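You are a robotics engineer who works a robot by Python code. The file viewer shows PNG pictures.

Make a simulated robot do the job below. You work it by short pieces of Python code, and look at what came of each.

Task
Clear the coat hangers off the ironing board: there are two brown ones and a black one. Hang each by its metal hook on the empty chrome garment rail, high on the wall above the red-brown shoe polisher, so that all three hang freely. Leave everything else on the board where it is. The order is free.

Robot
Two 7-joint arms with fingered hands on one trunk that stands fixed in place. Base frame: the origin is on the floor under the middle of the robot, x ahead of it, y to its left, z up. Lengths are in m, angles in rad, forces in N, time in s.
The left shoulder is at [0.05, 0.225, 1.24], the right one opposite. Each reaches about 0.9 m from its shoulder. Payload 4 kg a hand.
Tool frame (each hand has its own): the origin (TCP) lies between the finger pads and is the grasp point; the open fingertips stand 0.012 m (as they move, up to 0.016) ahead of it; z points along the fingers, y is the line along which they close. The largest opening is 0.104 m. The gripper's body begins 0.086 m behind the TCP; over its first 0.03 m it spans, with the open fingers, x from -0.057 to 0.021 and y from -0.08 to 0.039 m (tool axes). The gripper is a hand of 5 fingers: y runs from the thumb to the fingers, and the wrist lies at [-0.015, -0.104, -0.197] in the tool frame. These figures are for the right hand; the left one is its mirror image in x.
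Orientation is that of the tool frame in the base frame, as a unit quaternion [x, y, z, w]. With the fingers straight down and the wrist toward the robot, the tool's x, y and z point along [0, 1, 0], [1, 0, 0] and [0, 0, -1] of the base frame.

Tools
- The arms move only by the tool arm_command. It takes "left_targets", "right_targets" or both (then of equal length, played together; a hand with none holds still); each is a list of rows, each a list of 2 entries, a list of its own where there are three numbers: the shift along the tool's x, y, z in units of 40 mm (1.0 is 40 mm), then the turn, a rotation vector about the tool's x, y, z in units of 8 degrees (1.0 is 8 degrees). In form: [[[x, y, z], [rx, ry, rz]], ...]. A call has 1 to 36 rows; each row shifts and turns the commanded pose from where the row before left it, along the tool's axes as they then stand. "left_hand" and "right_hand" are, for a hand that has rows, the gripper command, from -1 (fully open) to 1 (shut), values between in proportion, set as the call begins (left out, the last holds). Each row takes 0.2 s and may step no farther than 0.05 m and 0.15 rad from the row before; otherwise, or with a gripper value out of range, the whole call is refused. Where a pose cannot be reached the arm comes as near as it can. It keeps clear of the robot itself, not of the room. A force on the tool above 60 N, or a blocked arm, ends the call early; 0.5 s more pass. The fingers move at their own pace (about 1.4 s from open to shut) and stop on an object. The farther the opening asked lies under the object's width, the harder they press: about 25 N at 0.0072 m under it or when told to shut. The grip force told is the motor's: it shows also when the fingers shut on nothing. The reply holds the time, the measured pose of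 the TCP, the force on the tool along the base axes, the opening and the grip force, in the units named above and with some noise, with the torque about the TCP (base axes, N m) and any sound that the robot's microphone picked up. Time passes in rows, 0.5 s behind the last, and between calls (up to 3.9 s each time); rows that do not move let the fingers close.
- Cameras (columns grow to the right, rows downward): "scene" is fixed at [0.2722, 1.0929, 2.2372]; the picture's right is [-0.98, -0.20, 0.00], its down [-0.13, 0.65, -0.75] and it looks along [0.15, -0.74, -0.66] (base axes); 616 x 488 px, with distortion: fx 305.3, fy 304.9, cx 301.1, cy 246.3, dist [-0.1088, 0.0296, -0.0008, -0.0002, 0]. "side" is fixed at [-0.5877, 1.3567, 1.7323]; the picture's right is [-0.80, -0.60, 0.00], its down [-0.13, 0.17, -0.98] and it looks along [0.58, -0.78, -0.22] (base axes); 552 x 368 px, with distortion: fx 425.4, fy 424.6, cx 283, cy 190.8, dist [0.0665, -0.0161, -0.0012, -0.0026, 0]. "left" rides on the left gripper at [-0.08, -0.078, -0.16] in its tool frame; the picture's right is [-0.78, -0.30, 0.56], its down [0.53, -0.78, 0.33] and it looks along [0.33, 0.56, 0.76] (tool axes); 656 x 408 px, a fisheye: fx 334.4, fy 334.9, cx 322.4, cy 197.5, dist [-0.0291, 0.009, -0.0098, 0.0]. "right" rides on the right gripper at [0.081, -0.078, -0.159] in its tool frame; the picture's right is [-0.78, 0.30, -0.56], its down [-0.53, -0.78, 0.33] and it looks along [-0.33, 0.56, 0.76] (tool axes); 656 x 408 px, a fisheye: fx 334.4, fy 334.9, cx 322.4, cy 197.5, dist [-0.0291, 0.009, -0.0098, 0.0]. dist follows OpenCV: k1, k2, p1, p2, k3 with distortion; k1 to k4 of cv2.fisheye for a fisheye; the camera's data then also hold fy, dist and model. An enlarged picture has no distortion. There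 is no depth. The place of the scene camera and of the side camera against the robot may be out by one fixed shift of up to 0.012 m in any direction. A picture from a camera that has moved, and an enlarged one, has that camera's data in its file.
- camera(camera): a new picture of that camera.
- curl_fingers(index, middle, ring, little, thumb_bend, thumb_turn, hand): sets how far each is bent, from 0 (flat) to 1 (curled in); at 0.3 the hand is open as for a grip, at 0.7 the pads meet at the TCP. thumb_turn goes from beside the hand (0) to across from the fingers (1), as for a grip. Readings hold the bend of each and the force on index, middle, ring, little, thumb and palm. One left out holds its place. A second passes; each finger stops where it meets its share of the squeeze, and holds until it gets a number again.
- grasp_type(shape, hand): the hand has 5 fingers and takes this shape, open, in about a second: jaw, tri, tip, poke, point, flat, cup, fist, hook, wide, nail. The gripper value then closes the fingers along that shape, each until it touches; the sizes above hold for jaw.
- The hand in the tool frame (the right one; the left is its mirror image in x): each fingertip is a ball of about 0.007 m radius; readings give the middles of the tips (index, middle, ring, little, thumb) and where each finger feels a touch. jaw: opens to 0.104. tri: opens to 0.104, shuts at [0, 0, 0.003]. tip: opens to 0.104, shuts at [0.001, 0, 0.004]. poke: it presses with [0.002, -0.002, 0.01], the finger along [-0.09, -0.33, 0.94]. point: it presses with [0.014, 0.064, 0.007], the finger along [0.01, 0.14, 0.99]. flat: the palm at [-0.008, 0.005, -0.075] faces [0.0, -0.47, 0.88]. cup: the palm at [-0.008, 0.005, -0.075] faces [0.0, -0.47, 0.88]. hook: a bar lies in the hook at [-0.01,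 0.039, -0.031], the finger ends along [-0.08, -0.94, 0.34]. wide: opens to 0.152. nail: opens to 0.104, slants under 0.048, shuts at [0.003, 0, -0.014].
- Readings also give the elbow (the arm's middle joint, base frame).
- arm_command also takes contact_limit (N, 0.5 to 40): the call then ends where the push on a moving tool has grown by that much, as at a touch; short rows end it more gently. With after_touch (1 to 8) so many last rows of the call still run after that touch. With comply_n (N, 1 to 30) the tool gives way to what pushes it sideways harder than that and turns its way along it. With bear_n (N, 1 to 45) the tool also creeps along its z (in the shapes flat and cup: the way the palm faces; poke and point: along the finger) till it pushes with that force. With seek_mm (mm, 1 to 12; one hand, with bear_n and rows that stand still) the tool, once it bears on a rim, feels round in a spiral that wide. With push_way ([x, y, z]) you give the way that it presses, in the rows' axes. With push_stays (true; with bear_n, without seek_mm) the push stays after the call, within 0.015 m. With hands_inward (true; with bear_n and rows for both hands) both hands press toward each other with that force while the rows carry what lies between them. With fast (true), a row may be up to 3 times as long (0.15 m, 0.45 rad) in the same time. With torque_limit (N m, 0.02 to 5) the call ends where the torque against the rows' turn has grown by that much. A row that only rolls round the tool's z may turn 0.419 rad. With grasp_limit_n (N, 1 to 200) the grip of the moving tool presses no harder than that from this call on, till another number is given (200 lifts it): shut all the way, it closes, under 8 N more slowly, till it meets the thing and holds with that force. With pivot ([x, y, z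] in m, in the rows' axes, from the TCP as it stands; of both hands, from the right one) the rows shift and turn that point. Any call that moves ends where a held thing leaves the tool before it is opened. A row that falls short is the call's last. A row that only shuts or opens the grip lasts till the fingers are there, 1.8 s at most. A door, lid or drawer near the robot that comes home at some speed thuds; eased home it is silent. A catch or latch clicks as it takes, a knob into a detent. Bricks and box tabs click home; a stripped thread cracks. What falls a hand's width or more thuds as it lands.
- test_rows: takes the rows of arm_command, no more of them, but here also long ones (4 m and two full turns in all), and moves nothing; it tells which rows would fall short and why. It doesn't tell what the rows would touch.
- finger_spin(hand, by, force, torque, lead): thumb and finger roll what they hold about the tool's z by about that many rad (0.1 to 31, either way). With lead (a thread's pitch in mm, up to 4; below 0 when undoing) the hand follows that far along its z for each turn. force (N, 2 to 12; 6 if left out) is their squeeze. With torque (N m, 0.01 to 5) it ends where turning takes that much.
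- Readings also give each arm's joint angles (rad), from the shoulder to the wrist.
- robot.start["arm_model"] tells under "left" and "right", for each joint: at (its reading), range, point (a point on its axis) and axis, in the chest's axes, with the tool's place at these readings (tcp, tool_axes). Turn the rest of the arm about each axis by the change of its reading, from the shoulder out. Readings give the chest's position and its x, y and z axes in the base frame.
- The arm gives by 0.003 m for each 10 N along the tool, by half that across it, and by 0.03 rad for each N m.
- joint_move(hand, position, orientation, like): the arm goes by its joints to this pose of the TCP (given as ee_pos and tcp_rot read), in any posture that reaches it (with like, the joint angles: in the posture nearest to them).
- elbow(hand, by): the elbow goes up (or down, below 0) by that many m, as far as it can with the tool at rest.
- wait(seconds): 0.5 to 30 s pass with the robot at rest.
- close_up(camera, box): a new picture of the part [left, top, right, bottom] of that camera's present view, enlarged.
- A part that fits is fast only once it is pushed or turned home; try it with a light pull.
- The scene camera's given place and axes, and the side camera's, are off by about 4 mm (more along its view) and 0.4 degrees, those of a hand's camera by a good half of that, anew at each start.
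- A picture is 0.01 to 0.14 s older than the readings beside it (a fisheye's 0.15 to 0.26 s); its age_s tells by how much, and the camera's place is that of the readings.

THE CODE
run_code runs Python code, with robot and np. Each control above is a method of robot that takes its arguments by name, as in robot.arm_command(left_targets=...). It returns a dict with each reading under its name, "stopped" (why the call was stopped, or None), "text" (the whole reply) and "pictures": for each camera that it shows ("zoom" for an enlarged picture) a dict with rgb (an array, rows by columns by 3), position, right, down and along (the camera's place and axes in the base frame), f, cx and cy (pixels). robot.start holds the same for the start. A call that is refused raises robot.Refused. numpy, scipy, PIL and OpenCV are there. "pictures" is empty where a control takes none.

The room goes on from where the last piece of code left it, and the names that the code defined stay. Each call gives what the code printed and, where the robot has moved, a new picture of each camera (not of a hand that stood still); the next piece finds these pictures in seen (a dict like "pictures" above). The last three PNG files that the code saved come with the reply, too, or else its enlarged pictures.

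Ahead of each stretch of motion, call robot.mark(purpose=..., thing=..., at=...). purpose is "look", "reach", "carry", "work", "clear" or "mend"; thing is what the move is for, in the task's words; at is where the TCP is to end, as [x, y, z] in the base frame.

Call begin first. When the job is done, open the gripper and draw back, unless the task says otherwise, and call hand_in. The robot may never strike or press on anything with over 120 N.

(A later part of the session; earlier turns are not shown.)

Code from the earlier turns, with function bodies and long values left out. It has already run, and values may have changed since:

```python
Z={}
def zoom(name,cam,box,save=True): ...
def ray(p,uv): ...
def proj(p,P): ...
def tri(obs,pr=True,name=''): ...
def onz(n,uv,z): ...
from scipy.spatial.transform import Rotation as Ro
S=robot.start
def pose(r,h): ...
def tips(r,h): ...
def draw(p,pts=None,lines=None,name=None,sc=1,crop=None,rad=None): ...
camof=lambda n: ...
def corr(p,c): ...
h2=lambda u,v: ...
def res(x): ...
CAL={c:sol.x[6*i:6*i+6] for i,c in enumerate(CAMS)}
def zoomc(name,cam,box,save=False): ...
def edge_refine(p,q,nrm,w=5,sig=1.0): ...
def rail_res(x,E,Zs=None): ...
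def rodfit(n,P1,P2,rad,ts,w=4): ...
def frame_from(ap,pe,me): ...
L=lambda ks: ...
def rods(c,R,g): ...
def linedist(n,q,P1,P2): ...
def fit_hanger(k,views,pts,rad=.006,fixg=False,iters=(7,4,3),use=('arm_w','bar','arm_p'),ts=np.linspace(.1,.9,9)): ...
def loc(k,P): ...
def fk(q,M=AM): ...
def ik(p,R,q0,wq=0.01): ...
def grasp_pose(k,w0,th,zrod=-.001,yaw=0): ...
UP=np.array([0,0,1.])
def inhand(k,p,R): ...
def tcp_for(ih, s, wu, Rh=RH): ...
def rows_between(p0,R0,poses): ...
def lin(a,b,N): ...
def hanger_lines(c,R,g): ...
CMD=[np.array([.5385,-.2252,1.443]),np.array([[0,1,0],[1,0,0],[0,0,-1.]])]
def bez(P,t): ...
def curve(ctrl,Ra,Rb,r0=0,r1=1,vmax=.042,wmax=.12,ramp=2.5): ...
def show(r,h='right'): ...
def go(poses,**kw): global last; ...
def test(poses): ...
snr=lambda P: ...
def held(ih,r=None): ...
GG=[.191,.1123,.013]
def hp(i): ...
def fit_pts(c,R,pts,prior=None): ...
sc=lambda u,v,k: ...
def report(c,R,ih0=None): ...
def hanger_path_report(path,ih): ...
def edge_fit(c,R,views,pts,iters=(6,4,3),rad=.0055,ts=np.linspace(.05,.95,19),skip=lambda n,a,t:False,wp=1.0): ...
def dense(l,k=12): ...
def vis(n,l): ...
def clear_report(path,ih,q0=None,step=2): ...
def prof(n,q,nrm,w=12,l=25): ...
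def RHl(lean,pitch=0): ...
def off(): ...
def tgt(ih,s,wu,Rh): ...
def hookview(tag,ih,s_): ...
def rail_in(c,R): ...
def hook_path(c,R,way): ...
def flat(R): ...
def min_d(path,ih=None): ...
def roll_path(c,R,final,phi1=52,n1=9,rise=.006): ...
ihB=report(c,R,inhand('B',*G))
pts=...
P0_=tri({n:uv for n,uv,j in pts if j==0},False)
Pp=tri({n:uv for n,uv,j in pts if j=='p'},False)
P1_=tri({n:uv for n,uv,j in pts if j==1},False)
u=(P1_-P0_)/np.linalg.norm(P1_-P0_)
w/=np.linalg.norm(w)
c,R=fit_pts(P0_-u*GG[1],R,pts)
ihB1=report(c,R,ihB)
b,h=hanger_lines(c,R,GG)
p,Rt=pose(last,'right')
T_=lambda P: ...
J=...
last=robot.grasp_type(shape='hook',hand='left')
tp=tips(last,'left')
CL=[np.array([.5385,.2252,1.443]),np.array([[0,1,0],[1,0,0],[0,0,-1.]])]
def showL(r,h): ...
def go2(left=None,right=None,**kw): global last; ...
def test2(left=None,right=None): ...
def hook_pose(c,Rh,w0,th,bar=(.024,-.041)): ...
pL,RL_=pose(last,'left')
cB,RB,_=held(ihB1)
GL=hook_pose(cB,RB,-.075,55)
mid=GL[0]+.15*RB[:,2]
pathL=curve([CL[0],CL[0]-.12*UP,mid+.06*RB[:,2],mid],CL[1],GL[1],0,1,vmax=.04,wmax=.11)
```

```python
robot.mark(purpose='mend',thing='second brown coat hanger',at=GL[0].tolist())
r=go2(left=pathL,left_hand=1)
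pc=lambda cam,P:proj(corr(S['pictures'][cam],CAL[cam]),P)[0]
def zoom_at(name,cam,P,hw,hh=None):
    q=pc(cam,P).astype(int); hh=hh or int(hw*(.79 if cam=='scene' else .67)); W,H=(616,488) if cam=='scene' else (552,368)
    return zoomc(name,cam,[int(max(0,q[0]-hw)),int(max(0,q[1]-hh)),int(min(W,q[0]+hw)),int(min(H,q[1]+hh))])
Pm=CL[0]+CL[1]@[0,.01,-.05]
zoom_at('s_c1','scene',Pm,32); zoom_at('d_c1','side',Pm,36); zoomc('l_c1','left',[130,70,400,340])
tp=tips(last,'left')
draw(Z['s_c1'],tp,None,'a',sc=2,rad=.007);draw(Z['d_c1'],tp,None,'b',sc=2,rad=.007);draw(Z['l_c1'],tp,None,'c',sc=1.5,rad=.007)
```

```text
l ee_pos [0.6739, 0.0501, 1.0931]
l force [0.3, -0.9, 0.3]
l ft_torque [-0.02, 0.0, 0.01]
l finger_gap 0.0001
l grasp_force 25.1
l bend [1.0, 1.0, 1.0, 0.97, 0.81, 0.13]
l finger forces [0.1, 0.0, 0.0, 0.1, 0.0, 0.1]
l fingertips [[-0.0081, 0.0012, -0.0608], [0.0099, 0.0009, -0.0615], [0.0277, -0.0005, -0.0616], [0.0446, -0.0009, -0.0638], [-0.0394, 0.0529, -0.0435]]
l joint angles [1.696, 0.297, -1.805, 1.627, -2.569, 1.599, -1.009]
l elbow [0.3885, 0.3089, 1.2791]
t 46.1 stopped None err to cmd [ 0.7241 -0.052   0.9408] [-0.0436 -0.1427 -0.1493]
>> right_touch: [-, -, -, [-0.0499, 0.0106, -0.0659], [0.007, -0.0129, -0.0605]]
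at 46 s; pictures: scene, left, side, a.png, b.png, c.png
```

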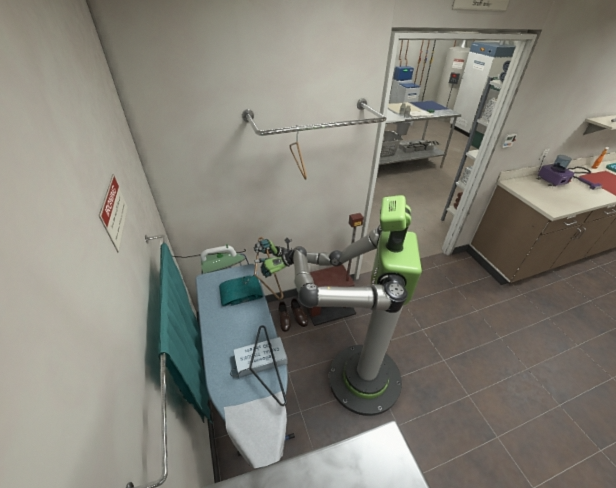

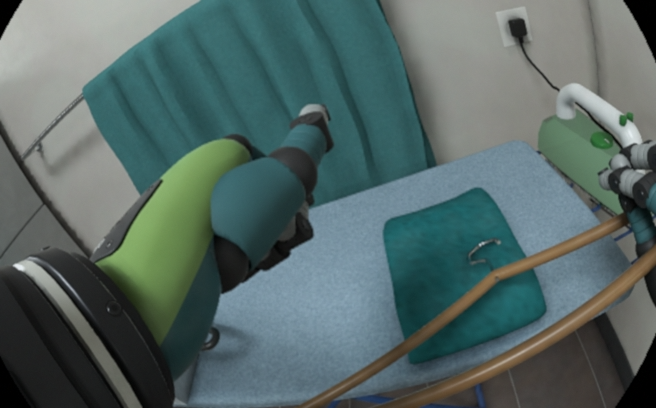

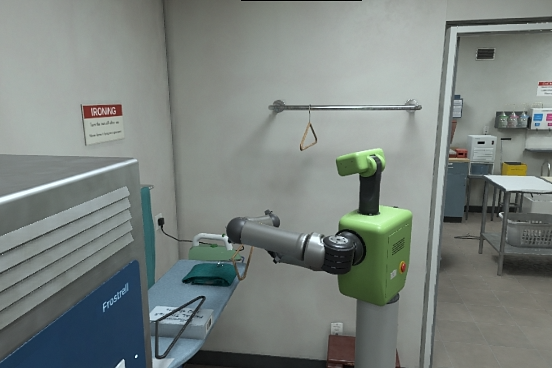

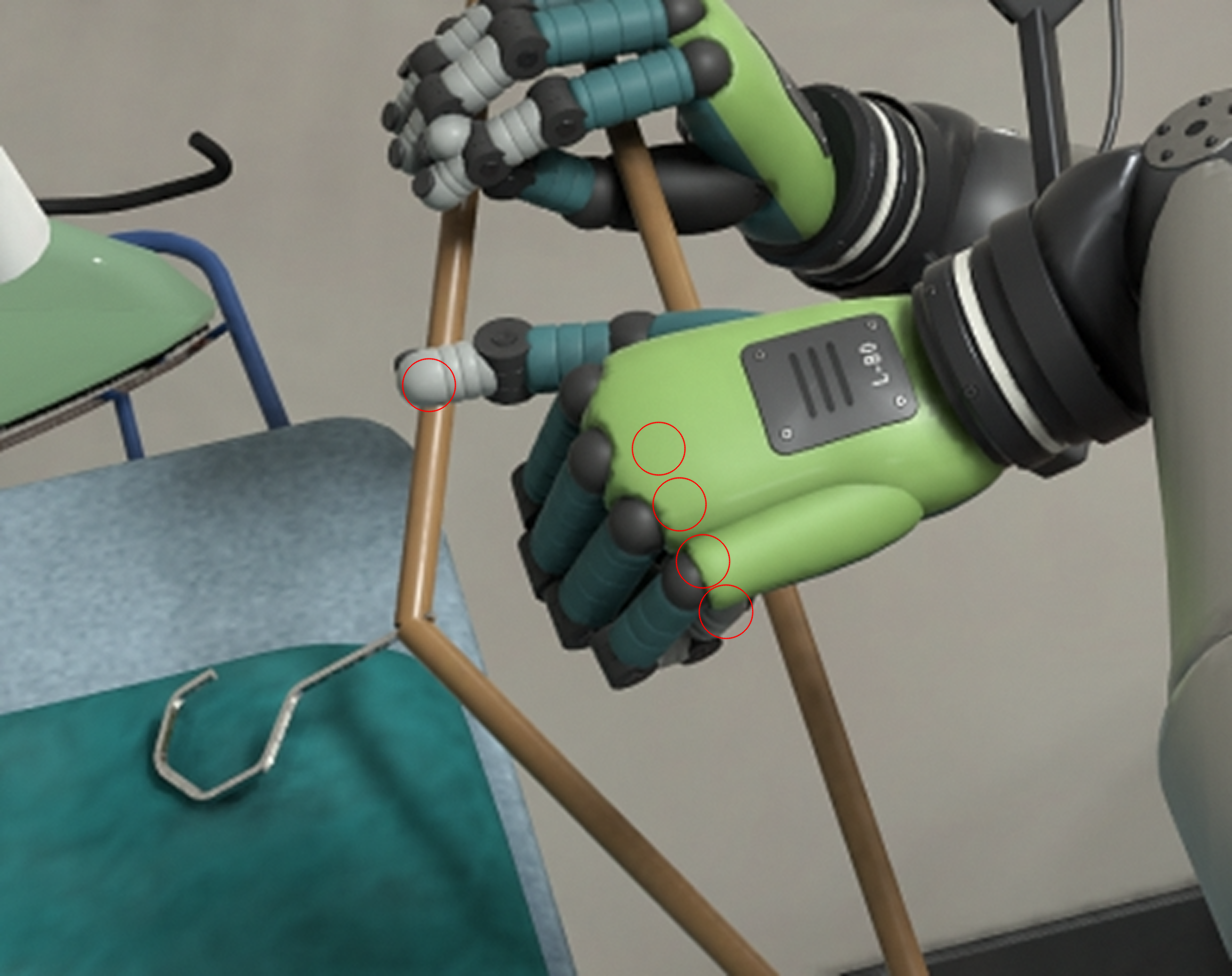

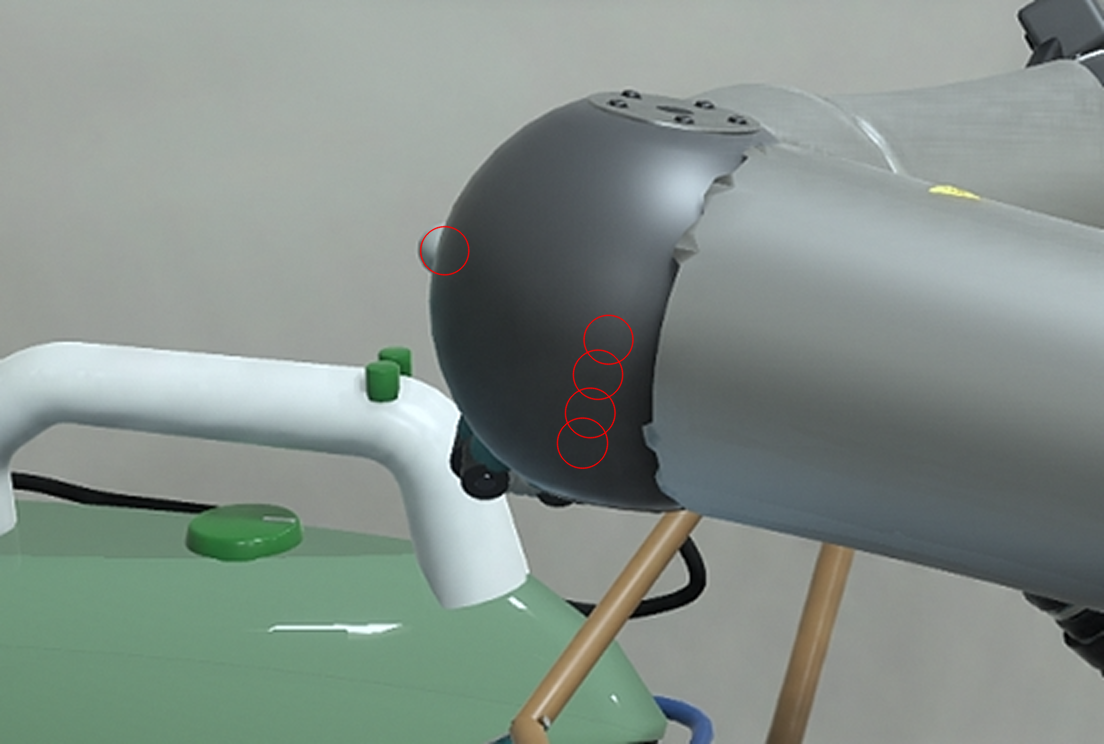

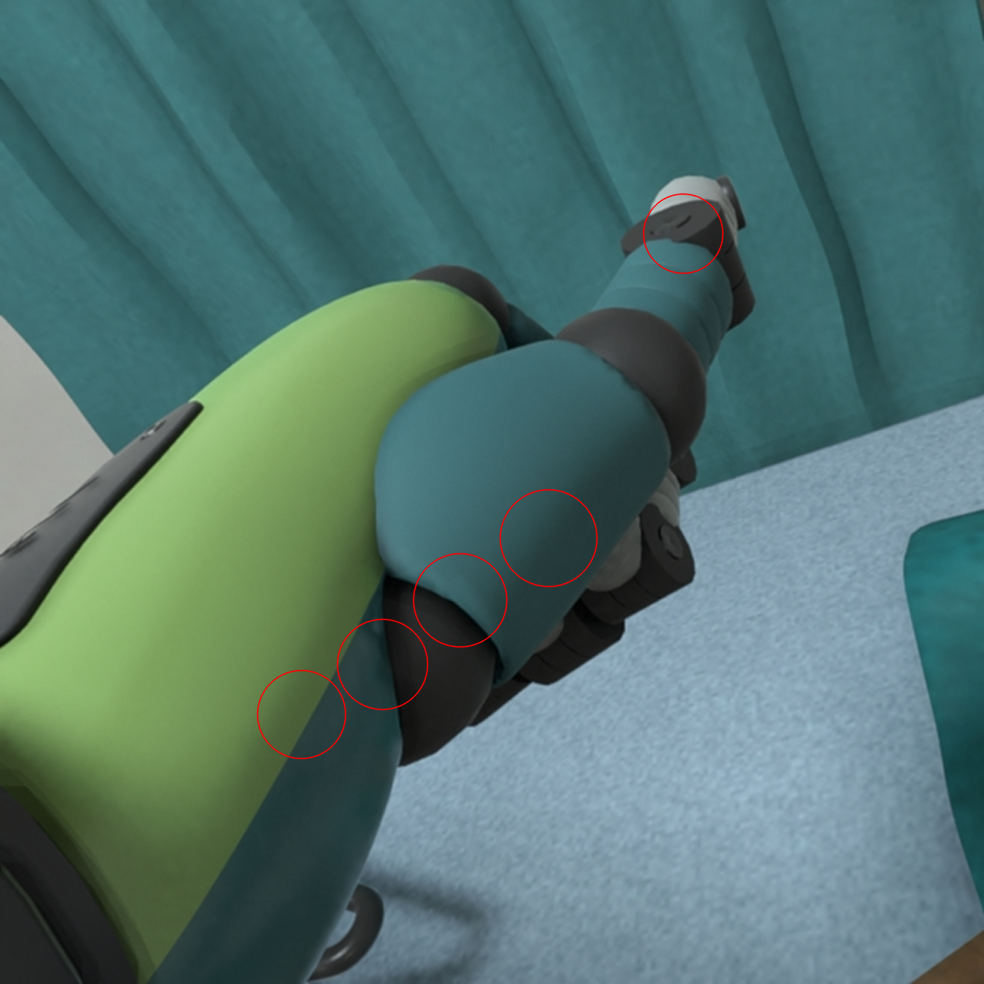

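```python
pL,RL_=pose(last,'left')
for k,o in {'tMCP':{'s_c1':h2(632,330),'l_c1':sc(632,372,1.5)},'tIP':{'s_c1':h2(508,360),'l_c1':sc(690,255,1.5)},'tip':{'s_c1':h2(425,380),'l_c1':sc(690,215,1.5)}}.items(): print(k,((tri(o)-pL)@RL_).round(4))
zoomc('l_c2','left',[380,170,656,408])
cB,RB,_=held(ihB1)
ln=list(hanger_lines(cB,RB,GG))
draw(Z['l_c2'],None,[vis('l_c2',l) for l in ln],'c',sc=1.5); draw(Z['s_c1'],None,ln,'a',sc=1.5)
```

```text
[0.6584 0.0227 1.169 ] res mm [np.float64(0.7), np.float64(0.7)]
tMCP [-0.0368  0.0058 -0.0732]
 [0.6907 0.0351 1.1665] res mm [np.float64(1.6), np.float64(1.6)]
tIP [-0.0418  0.0345 -0.0544]
 [0.7097 0.0466 1.1658] res mm [np.float64(0.9), np.float64(0.9)]
tip [-0.0415  0.0541 -0.044 ]
at 46 s; pictures: c.png, a.png
```

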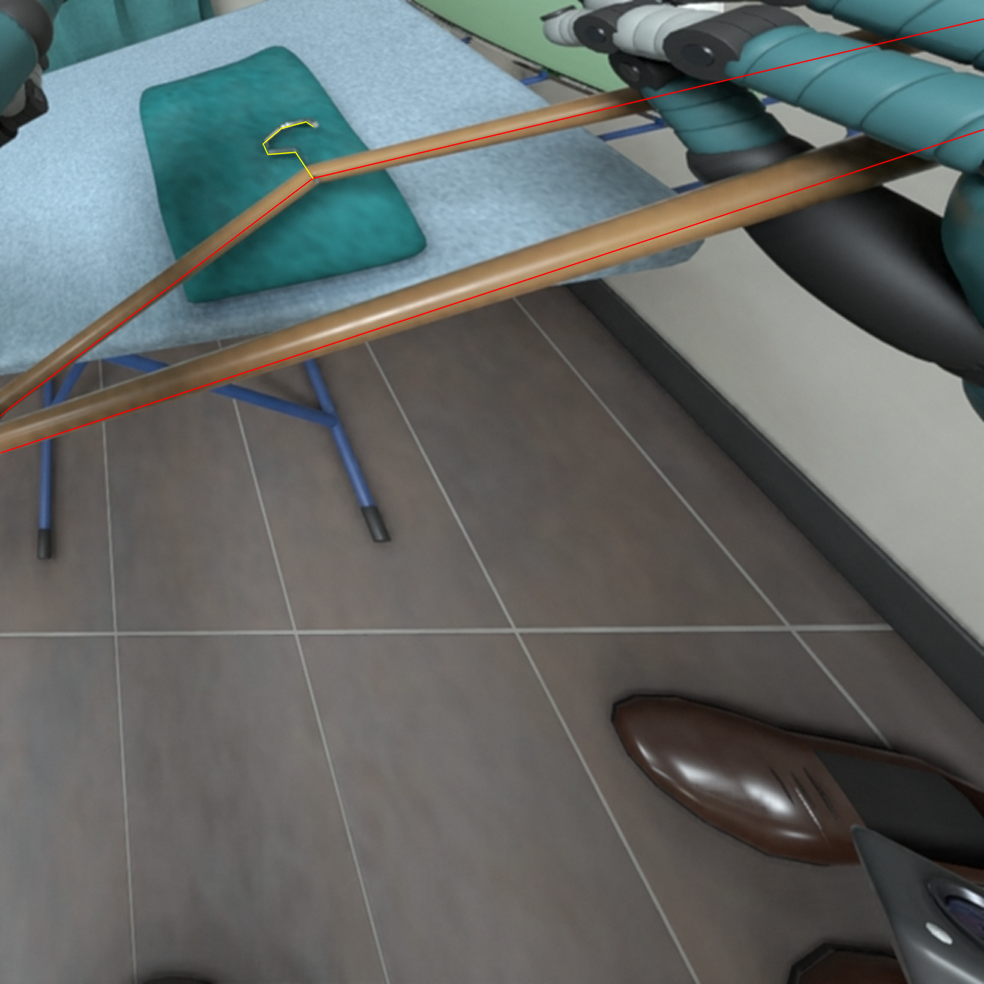

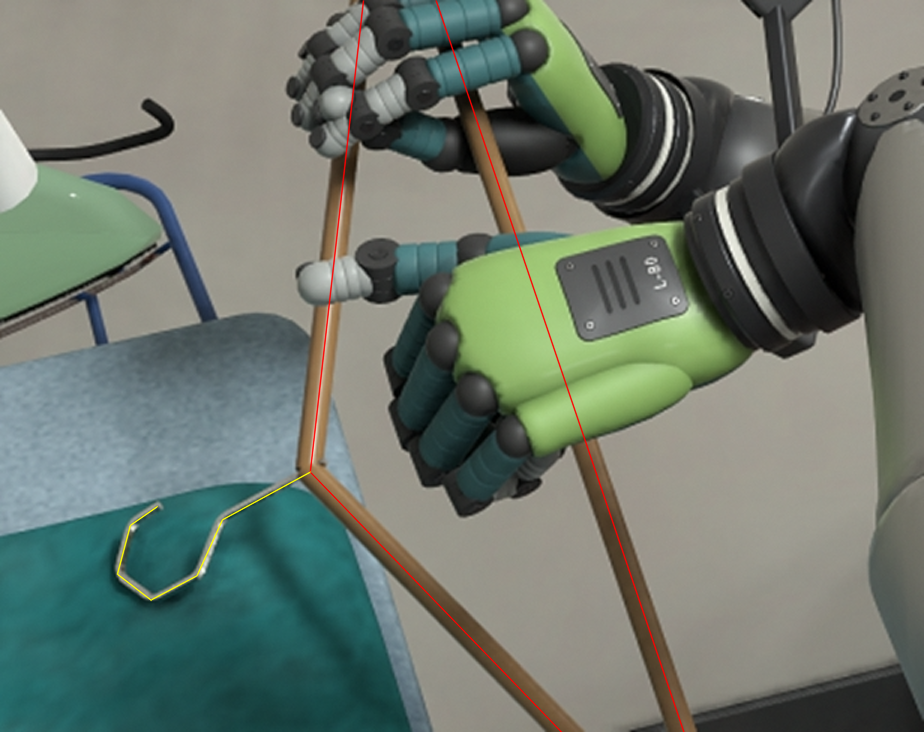

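```python
def hook_pose(c,Rh,w0,th,bar=(.014,-.0535),yaw=0):
    w,u,n=Rh.T; th=np.radians(th)
    R=np.c_[-w,np.cos(th)*u+np.sin(th)*n,np.sin(th)*u-np.cos(th)*n]@Ro.from_rotvec([0,np.radians(yaw),0]).as_matrix()
    return c+w0*w-R@[0,bar[0],bar[1]],R
ptsB=[('s_c1',h2(415,627),0),('s_c1',h2(297,692),1),('s_c1',h2(213,676),6),('s_c1',h2(201,797),3)]
c2,R2=edge_fit(cB,RB,['l_c2','l_m3','d_m3','s_m3'],ptsB,iters=(5,3),skip=lambda n,a,t:(a=='bar' and t>.65) or (a=='arm_w' and t>.45))
print((c2-cB)@RB,np.degrees(Ro.from_matrix(RB.T@R2).as_rotvec())); cB,RB=c2,R2
GL=hook_pose(cB,RB,-.06,25,yaw=-7)
OPEN=np.array([[.007,.034,-.016],[-.009,.040,-.008],[-.0275,.034,-.014],[-.047,.025,-.027],[.008,.050,-.022],[-.009,.056,-.014],[-.03,.05,-.02],[-.055,.036,-.0355],[.01,.063,-.043],[-.009,.066,-.037],[-.033,.059,-.042],[-.057,.043,-.055],[.051,.049,-.044],[.043,.034,-.054],[.037,.006,-.073]])
def finger_clear(T,c,R,mir,P=OPEN):
    b,h=hanger_lines(c,R,GG); B=dense(b,60); Q=T[0]+(P*[mir,1,1])@T[1].T
    return (np.linalg.norm(Q[:,None]-B[None],axis=2).min(1)*1000-12.5).round(0)
for d in (.06,.04,.03,.02,.01,0): print(d,finger_clear((GL[0]+d*RB[:,2],GL[1]),cB,RB,-1))
preL=GL[0]+.06*RB[:,2]
pathL=curve([CL[0],preL+.03*RB[:,2],preL],CL[1],GL[1],0,.95,vmax=.025,wmax=.085,ramp=2)
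test2(left=pathL+[GL])
print('board clearance z',(GL[0]+(OPEN*[-1,1,1])@GL[1].T)[:,2].min())
```

```text
edges 328 med 0.39
[ 0.001  -0.0001  0.0013] [0.4364 0.8509 0.5605]
0.06 [36. 35. 34. 30. 51. 36. 36. 43. 70. 58. 56. 61. 67. 63. 68.]
0.04 [24. 26. 25. 16. 37. 21. 20. 27. 53. 40. 38. 43. 49. 43. 48.]
0.03 [21. 25. 24. 12. 33. 16. 14. 21. 45. 32. 29. 35. 41. 34. 39.]
0.02 [21. 27. 25. 12. 30. 14. 11. 18. 38. 24. 21. 27. 33. 25. 30.]
0.01 [24. 30. 29. 15. 29. 15. 13. 17. 32. 18. 14. 21. 27. 16. 21.]
0 [29. 36. 34. 22. 31. 20. 17. 19. 28. 14. 10. 17. 23.  8. 13.]
11 ['every row is in reach']
board clearance z 0.9700673715546715
at 46 s; pictures: scene, side
```

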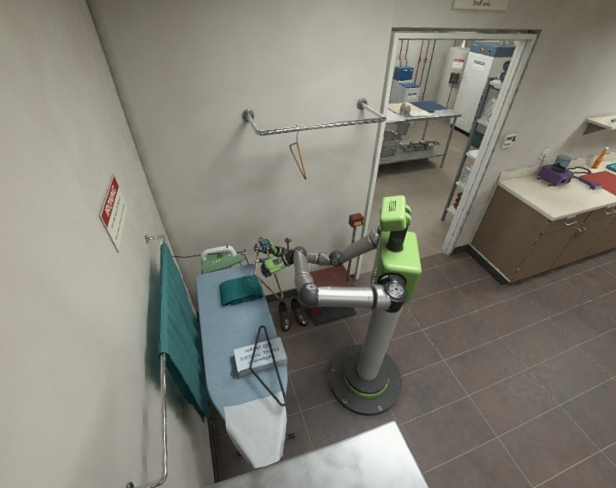

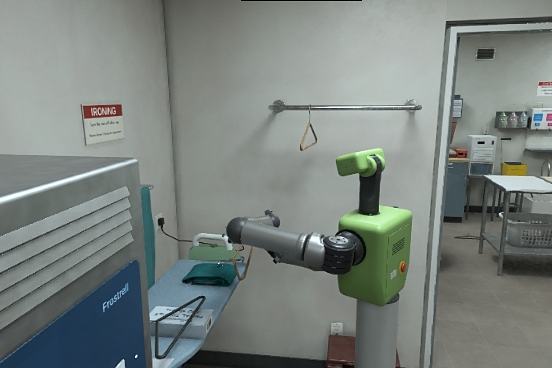

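```python
robot.mark(purpose='mend',thing='second brown coat hanger',at=GL[0].tolist())
r=go2(left=pathL,left_hand=-1)
r=go2(left=curve([CL[0],GL[0]],CL[1],GL[1],vmax=.015,ramp=1.5),contact_limit=3)
Pm=CL[0]+CL[1]@[0,.01,-.05]
zoom_at('s_c2','scene',Pm,36); zoom_at('d_c2','side',Pm,42); zoomc('l_c3','left',[130,70,430,370])
tp=tips(last,'left'); ln=list(hanger_lines(cB,RB,GG))
draw(Z['s_c2'],tp,ln,'a',sc=2,rad=.007);draw(Z['d_c2'],tp,ln,'b',sc=2,rad=.007);draw(Z['l_c3'],tp,[vis('l_c3',l) for l in ln],'c',sc=1.5,rad=.007)
```

```text
l ee_pos [0.6476, -0.0168, 1.0207]
l force [0.4, 0.0, 0.3]
l ft_torque [-0.01, 0.01, 0.04]
l finger_gap 0.0399
l grasp_force 0.0
l bend [0.59, 0.53, 0.58, 0.68, 0.76, 0.13]
l finger forces [0.0, 0.0, 0.1, 0.0, 0.0, 0.0]
l fingertips [[-0.0078, 0.0329, -0.0159], [0.0106, 0.036, -0.01], [0.0278, 0.0309, -0.0161], [0.048, 0.02, -0.0306], [-0.0487, 0.0485, -0.0426]]
l joint angles [1.545, 0.314, -1.642, 1.531, -2.271, 1.299, -1.134]
l elbow [0.3908, 0.3166, 1.23]
t 48.5 stopped None err to cmd [0.1048 0.6191 0.1876] [ 0.1861  0.0715 -0.2589]
>> right_touch: [-, -, -, [-0.0502, 0.0112, -0.0656], [0.0059, -0.0126, -0.0595]]
l ee_pos [0.63, -0.0454, 0.9684]
l force [-0.7, 0.2, 0.0]
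l ft_torque [0.01, 0.01, 0.01]
l finger_gap 0.0399
l grasp_force 0.0
l bend [0.59, 0.53, 0.58, 0.68, 0.76, 0.13]
l finger forces [0.0, 0.0, 0.0, 0.0, 0.4, 0.0]
l fingertips [[-0.0078, 0.0329, -0.0159], [0.0106, 0.036, -0.01], [0.0278, 0.0309, -0.0161], [0.048, 0.02, -0.0306], [-0.0487, 0.0485, -0.0426]]
l joint angles [1.468, 0.25, -1.691, 1.518, -2.361, 1.285, -1.037]
l elbow [0.3937, 0.2934, 1.2059]
t 51.3 stopped None err to cmd [-0.4567 -1.0871 -1.2557] [ 0.0751 -0.1238 -0.2309]
>> left_touch: [-, -, -, -, [-0.0387, 0.0169, -0.0522]]
>> right_touch: [-, -, -, [-0.05, 0.0107, -0.0649], [0.0071, -0.0129, -0.0609]]
at 51 s; pictures: scene, left, side, a.png, b.png, c.png
```

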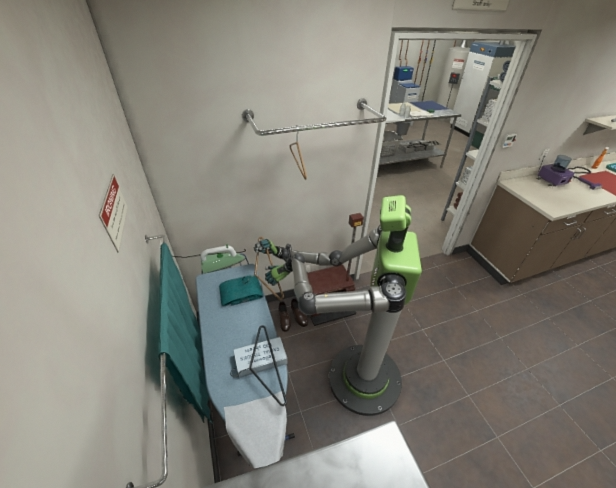

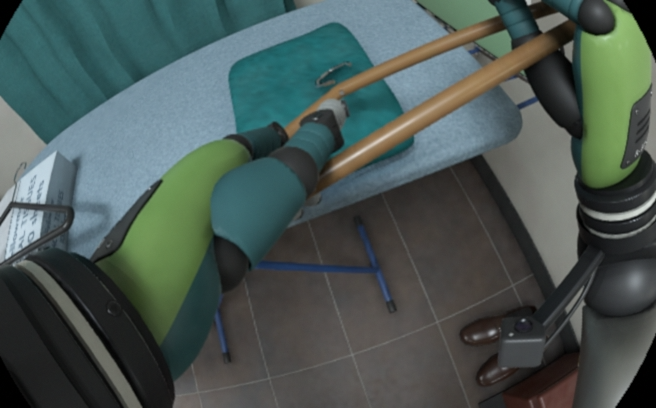

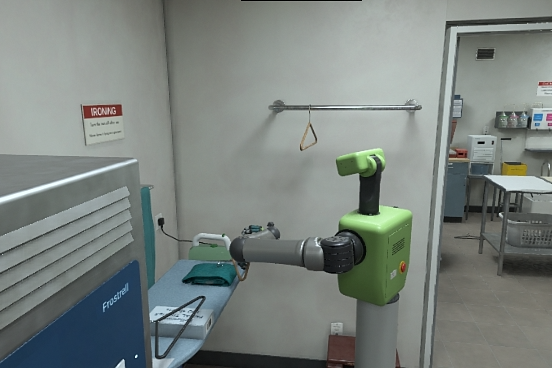

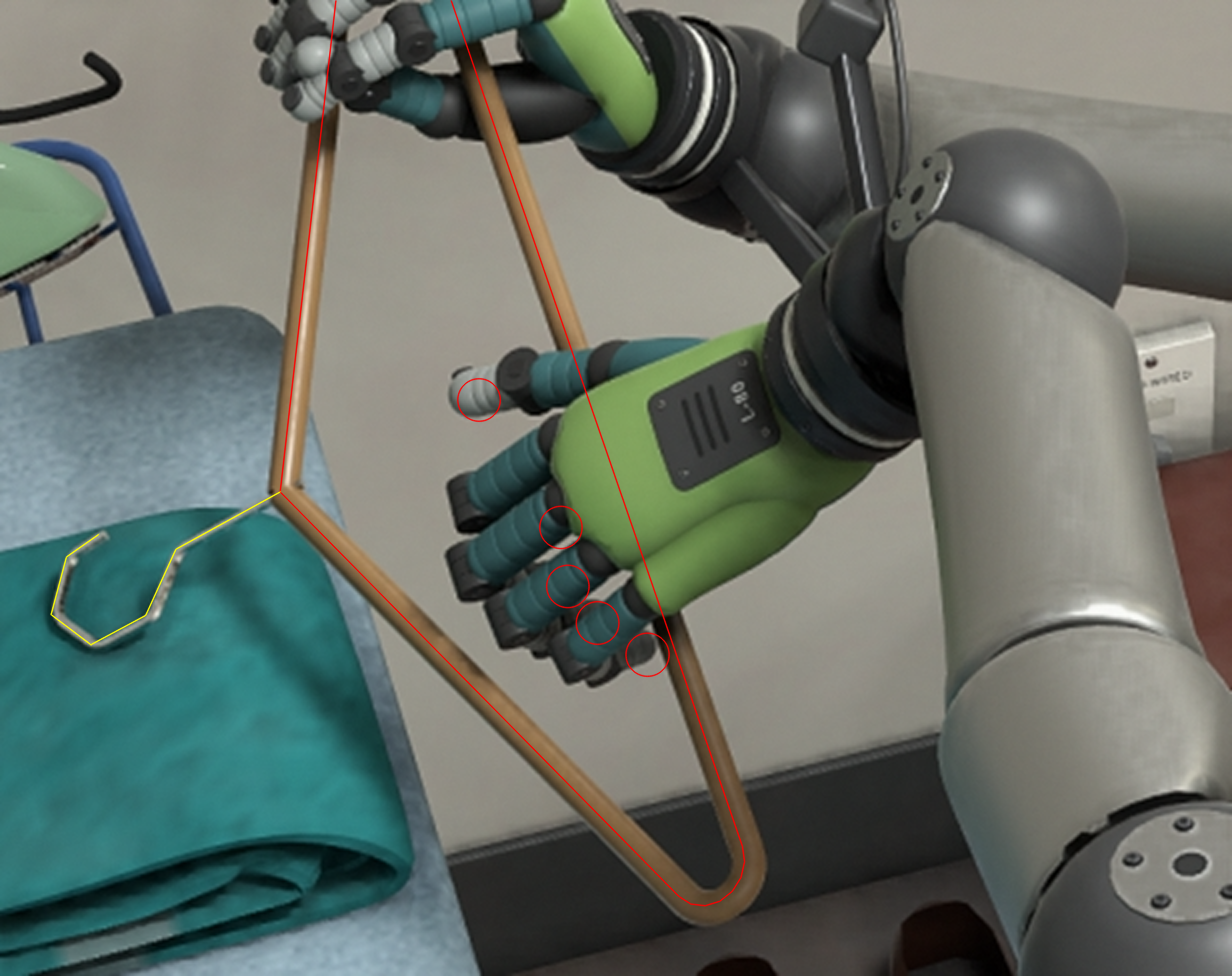

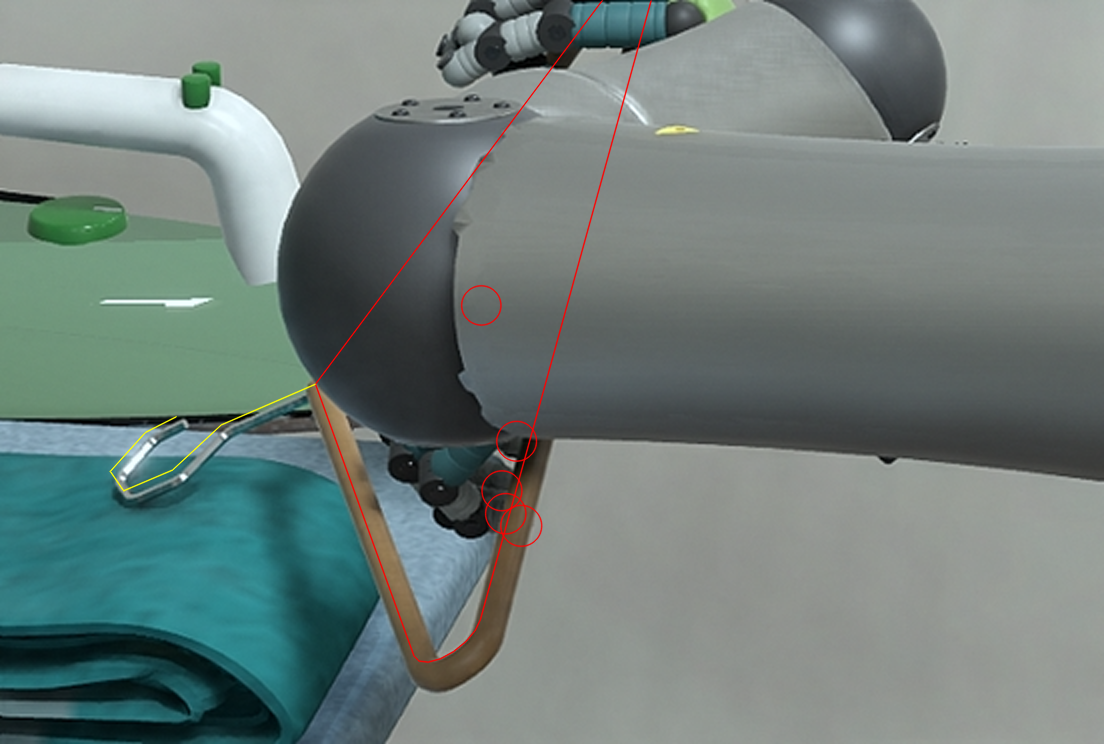

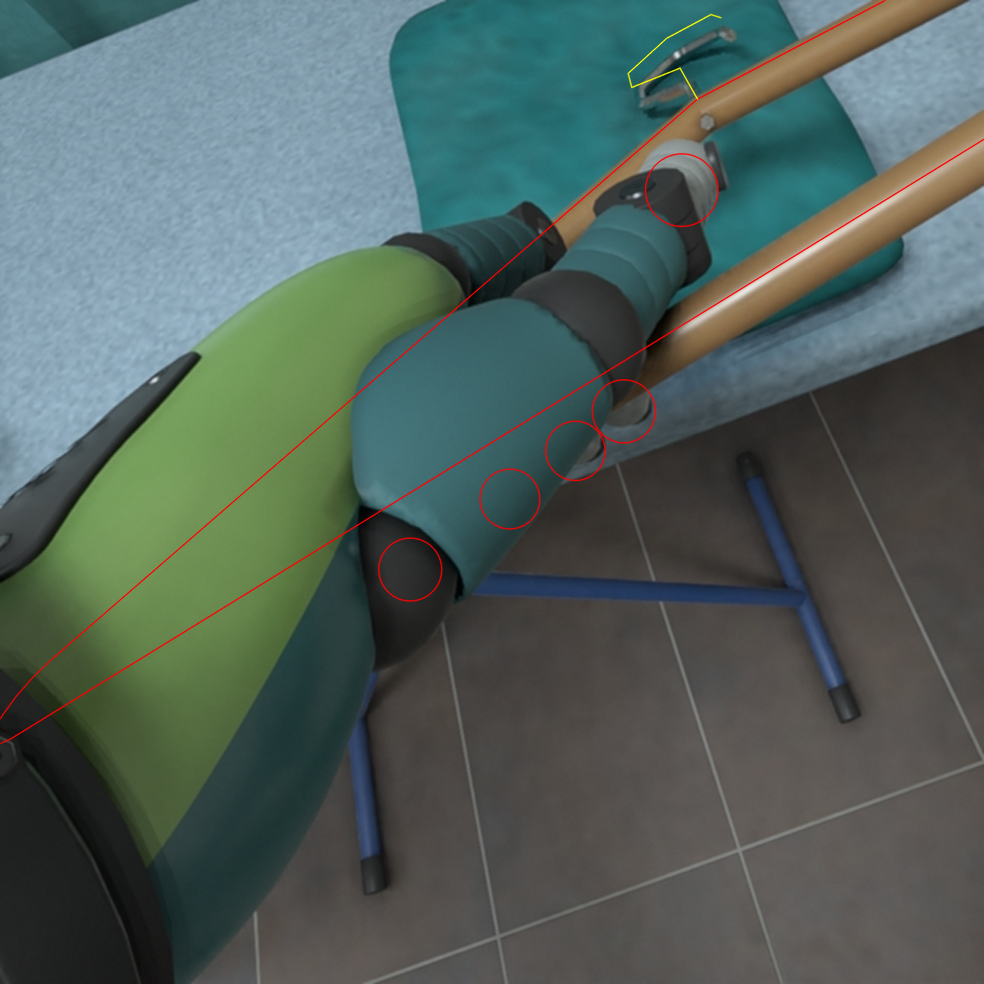

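```python
r=go2(left=[tuple(CL)],left_hand=1)
print(r['right_finger forces'],r['right_force'])
zoom_at('s_c3','scene',Pm,40); zoom_at('d_c3','side',Pm,42); zoomc('l_c4','left',[230,0,600,330])
tp=tips(last,'left'); ln=list(hanger_lines(cB,RB,GG))
draw(Z['s_c3'],tp,ln,'a',sc=2,rad=.007);draw(Z['d_c3'],tp,ln,'b',sc=2,rad=.007);draw(Z['l_c4'],tp,[vis('l_c4',l) for l in ln],'c',sc=1.5,rad=.007)
```

```text
l ee_pos [0.6302, -0.0452, 0.9684]
l force [-0.2, -0.2, 1.0]
l ft_torque [-0.05, -0.05, -0.02]
l finger_gap 0.0061
l grasp_force 24.6
l bend [0.9, 0.91, 0.91, 0.92, 0.76, 0.13]
l finger forces [2.5, 0.6, 0.1, 1.4, 2.3, 0.0]
l fingertips [[-0.0069, 0.0036, -0.0455], [0.0107, 0.0037, -0.0452], [0.0271, 0.0004, -0.0505], [0.0434, -0.0022, -0.0582], [-0.0487, 0.0485, -0.0426]]
l joint angles [1.468, 0.251, -1.691, 1.518, -2.361, 1.285, -1.037]
l elbow [0.3915, 0.2924, 1.2002]
t 52.8 stopped None err to cmd [-0.2567 -0.8871 -1.2557] [ 0.0329  0.0293 -0.2628]
>> left_touch: [[-0.0076, 0.0081, -0.0489], [0.0092, 0.0084, -0.0506], -, [0.0489, 0.0158, -0.0601], [-0.0378, 0.015, -0.0536]]
>> right_touch: [-, -, -, [-0.0503, 0.0113, -0.0649], [0.0072, -0.0137, -0.0608]]
[0.1, 0.0, 0.0, 0.9, 1.8, 0.0] [0.2, 0.0, -1.3]
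at 53 s; pictures: scene, right, left, side, a.png, b.png, c.png
```

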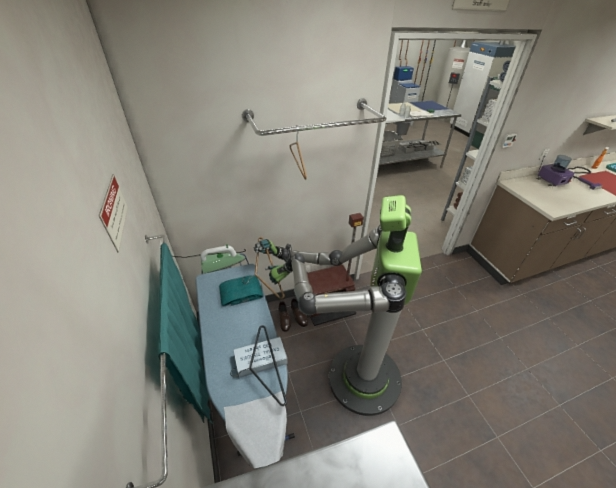

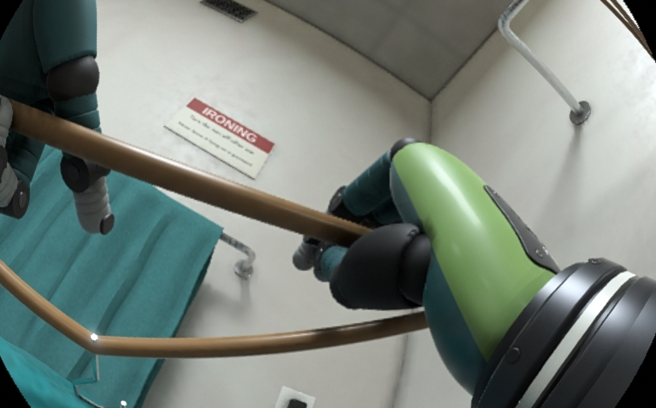

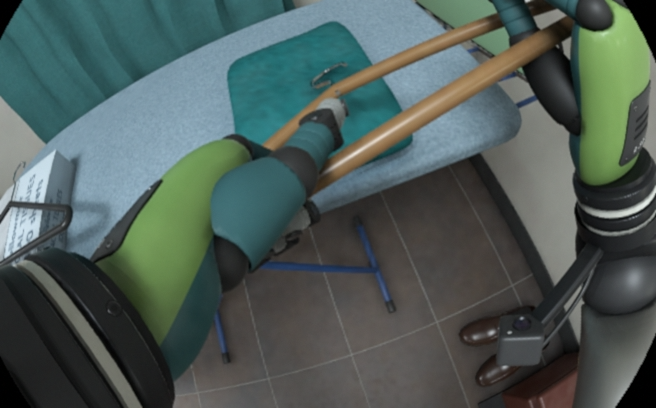

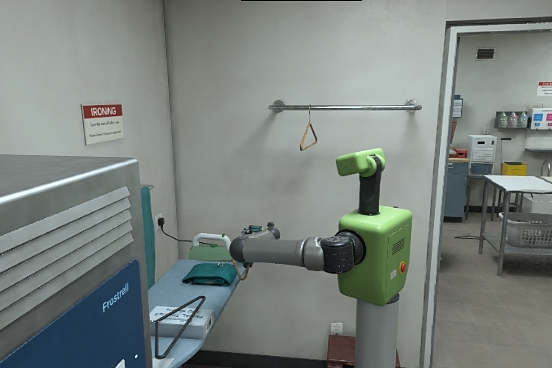

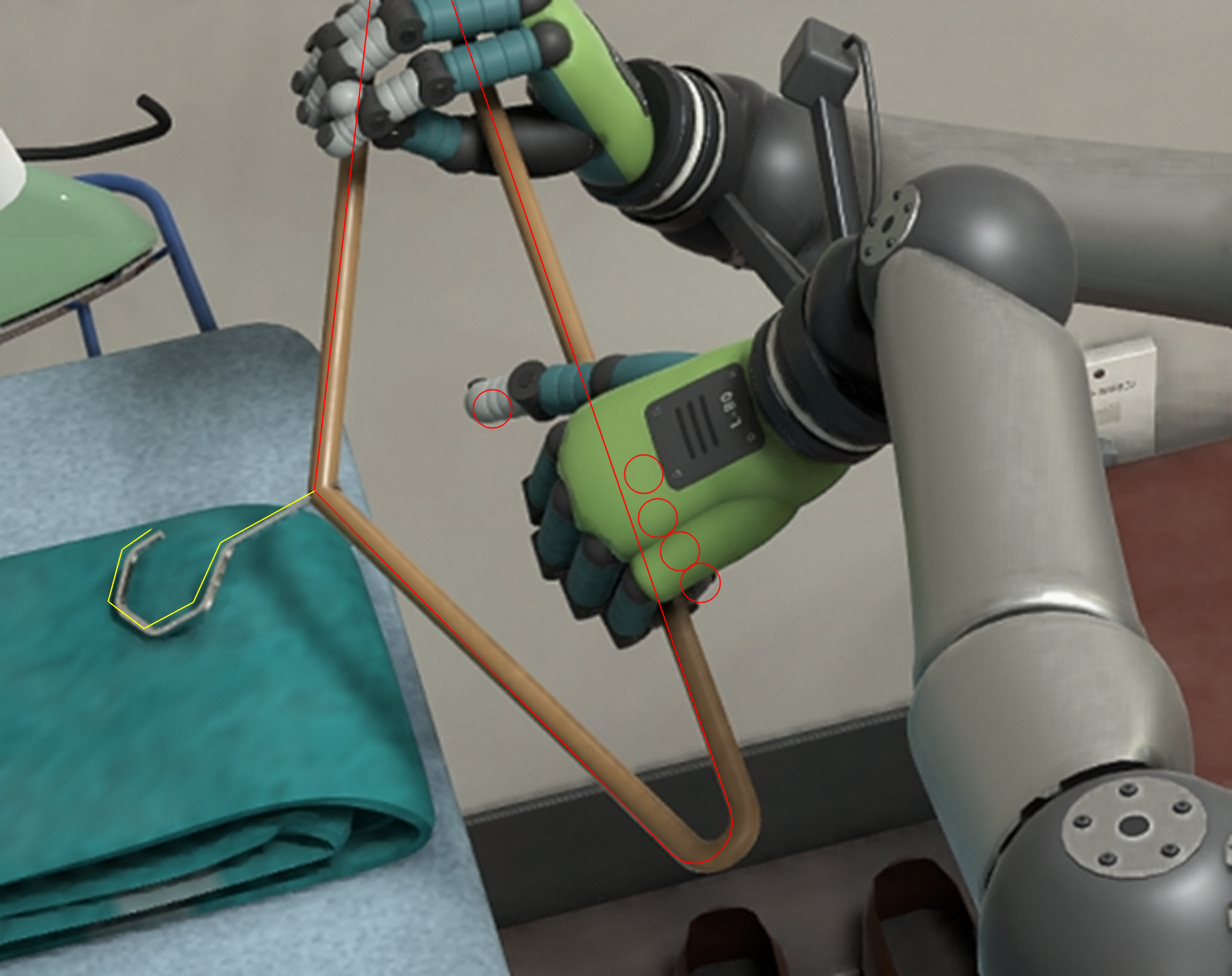

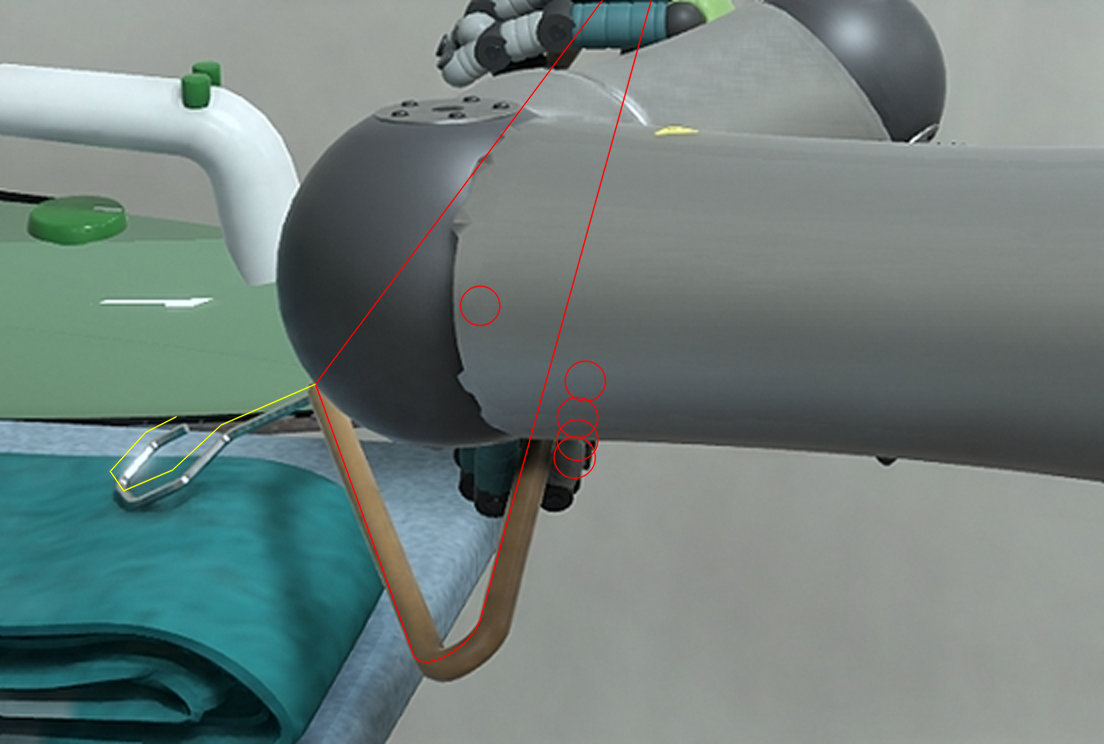

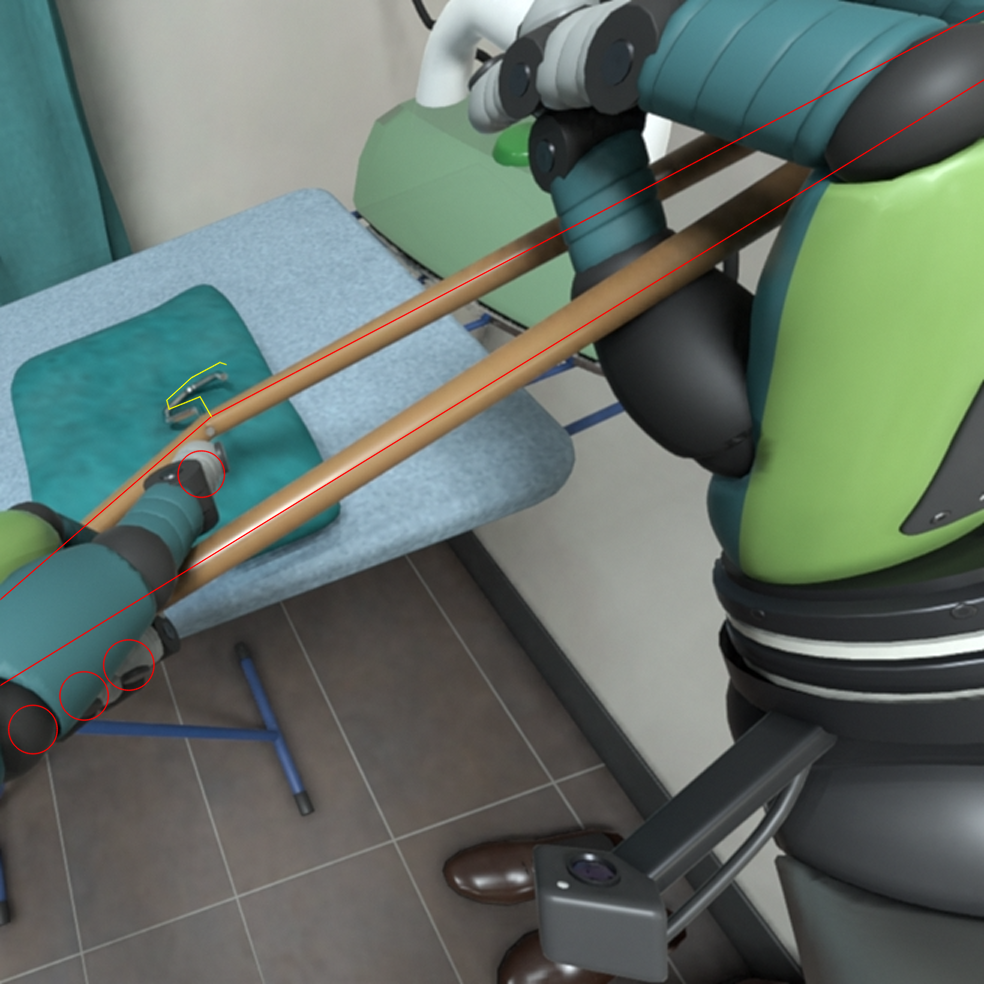

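```python
zt=CMD[1][:,2]; pe=CMD[0]-.10*zt
path=[tuple(CMD)]*3+curve([CMD[0],pe],CMD[1],CMD[1],vmax=.022,ramp=2)
test2(right=path)
robot.mark(purpose='mend',thing='second brown coat hanger',at=pe.tolist())
r=go2(right=path,right_hand=.3)
showL(r,'left')
zoom_at('s_c4','scene',Pm+.05*RB[:,0],48); zoomc('r_c4','right',[0,0,400,408]); zoomc('l_c5','left',[230,0,600,330])
ln=list(hanger_lines(cB,RB,GG))
draw(Z['s_c4'],None,ln,'a',sc=2);draw(Z['l_c5'],None,[vis('l_c5',l) for l in ln],'c',sc=1.5)
```

```text
10 ['every row is in reach']
r ee_pos [0.6871, -0.1843, 1.0658]
r force [0.6, 0.4, -0.4]
r ft_torque [0.0, 0.01, 0.0]
r finger_gap 0.0362
r grasp_force 0.0
r bend [0.56, 0.57, 0.56, 0.56, 0.57, 1.0]
r finger forces [0.1, 0.0, 0.0, 0.1, 0.0, 0.0]
r fingertips [[0.0061, 0.0254, 0.0046], [-0.0109, 0.0251, 0.0044], [-0.0273, 0.0253, -0.0001], [-0.0424, 0.0286, -0.013], [0.0004, -0.0258, 0.0033]]
r joint angles [0.506, 0.054, 0.211, 1.115, 2.363, -1.1, -2.08]
r elbow [0.2352, -0.2492, 0.9438]
t 56.5 stopped None err to cmd [-2.6356 -0.7921 -0.7824] [ 0.1296  0.0834 -0.1877]
>> left_touch: [[-0.0099, 0.0145, -0.0547], -, [0.0272, 0.0026, -0.0663], [0.0481, 0.0131, -0.071], [-0.0349, 0.0131, -0.0554]]
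l ee_pos [0.6301, -0.0452, 0.9681]
l force [0.3, 0.1, 0.3]
l ft_torque [0.01, -0.02, 0.0]
l finger_gap 0.0002
l grasp_force 24.9
l bend [1.0, 1.0, 1.0, 0.98, 0.76, 0.13]
l finger forces [3.3, 0.1, 1.0, 3.9, 0.5, 0.2]
l fingertips [[-0.008, -0.0012, -0.0641], [0.0095, -0.0032, -0.068], [0.0277, -0.0037, -0.0671], [0.0445, -0.002, -0.0667], [-0.0487, 0.0485, -0.0426]]
l joint angles [1.468, 0.25, -1.691, 1.517, -2.361, 1.285, -1.038]
l elbow [0.3909, 0.2909, 1.2041]
t 56.5 stopped None err to cmd [-0.3567 -0.8871 -1.5557] [ 0.1444 -0.0082 -0.1892]
>> left_touch: [[-0.0099, 0.0145, -0.0547], -, [0.0272, 0.0026, -0.0663], [0.0481, 0.0131, -0.071], [-0.0349, 0.0131, -0.0554]]
at 57 s; pictures: scene, right, left, side, a.png, c.png
```

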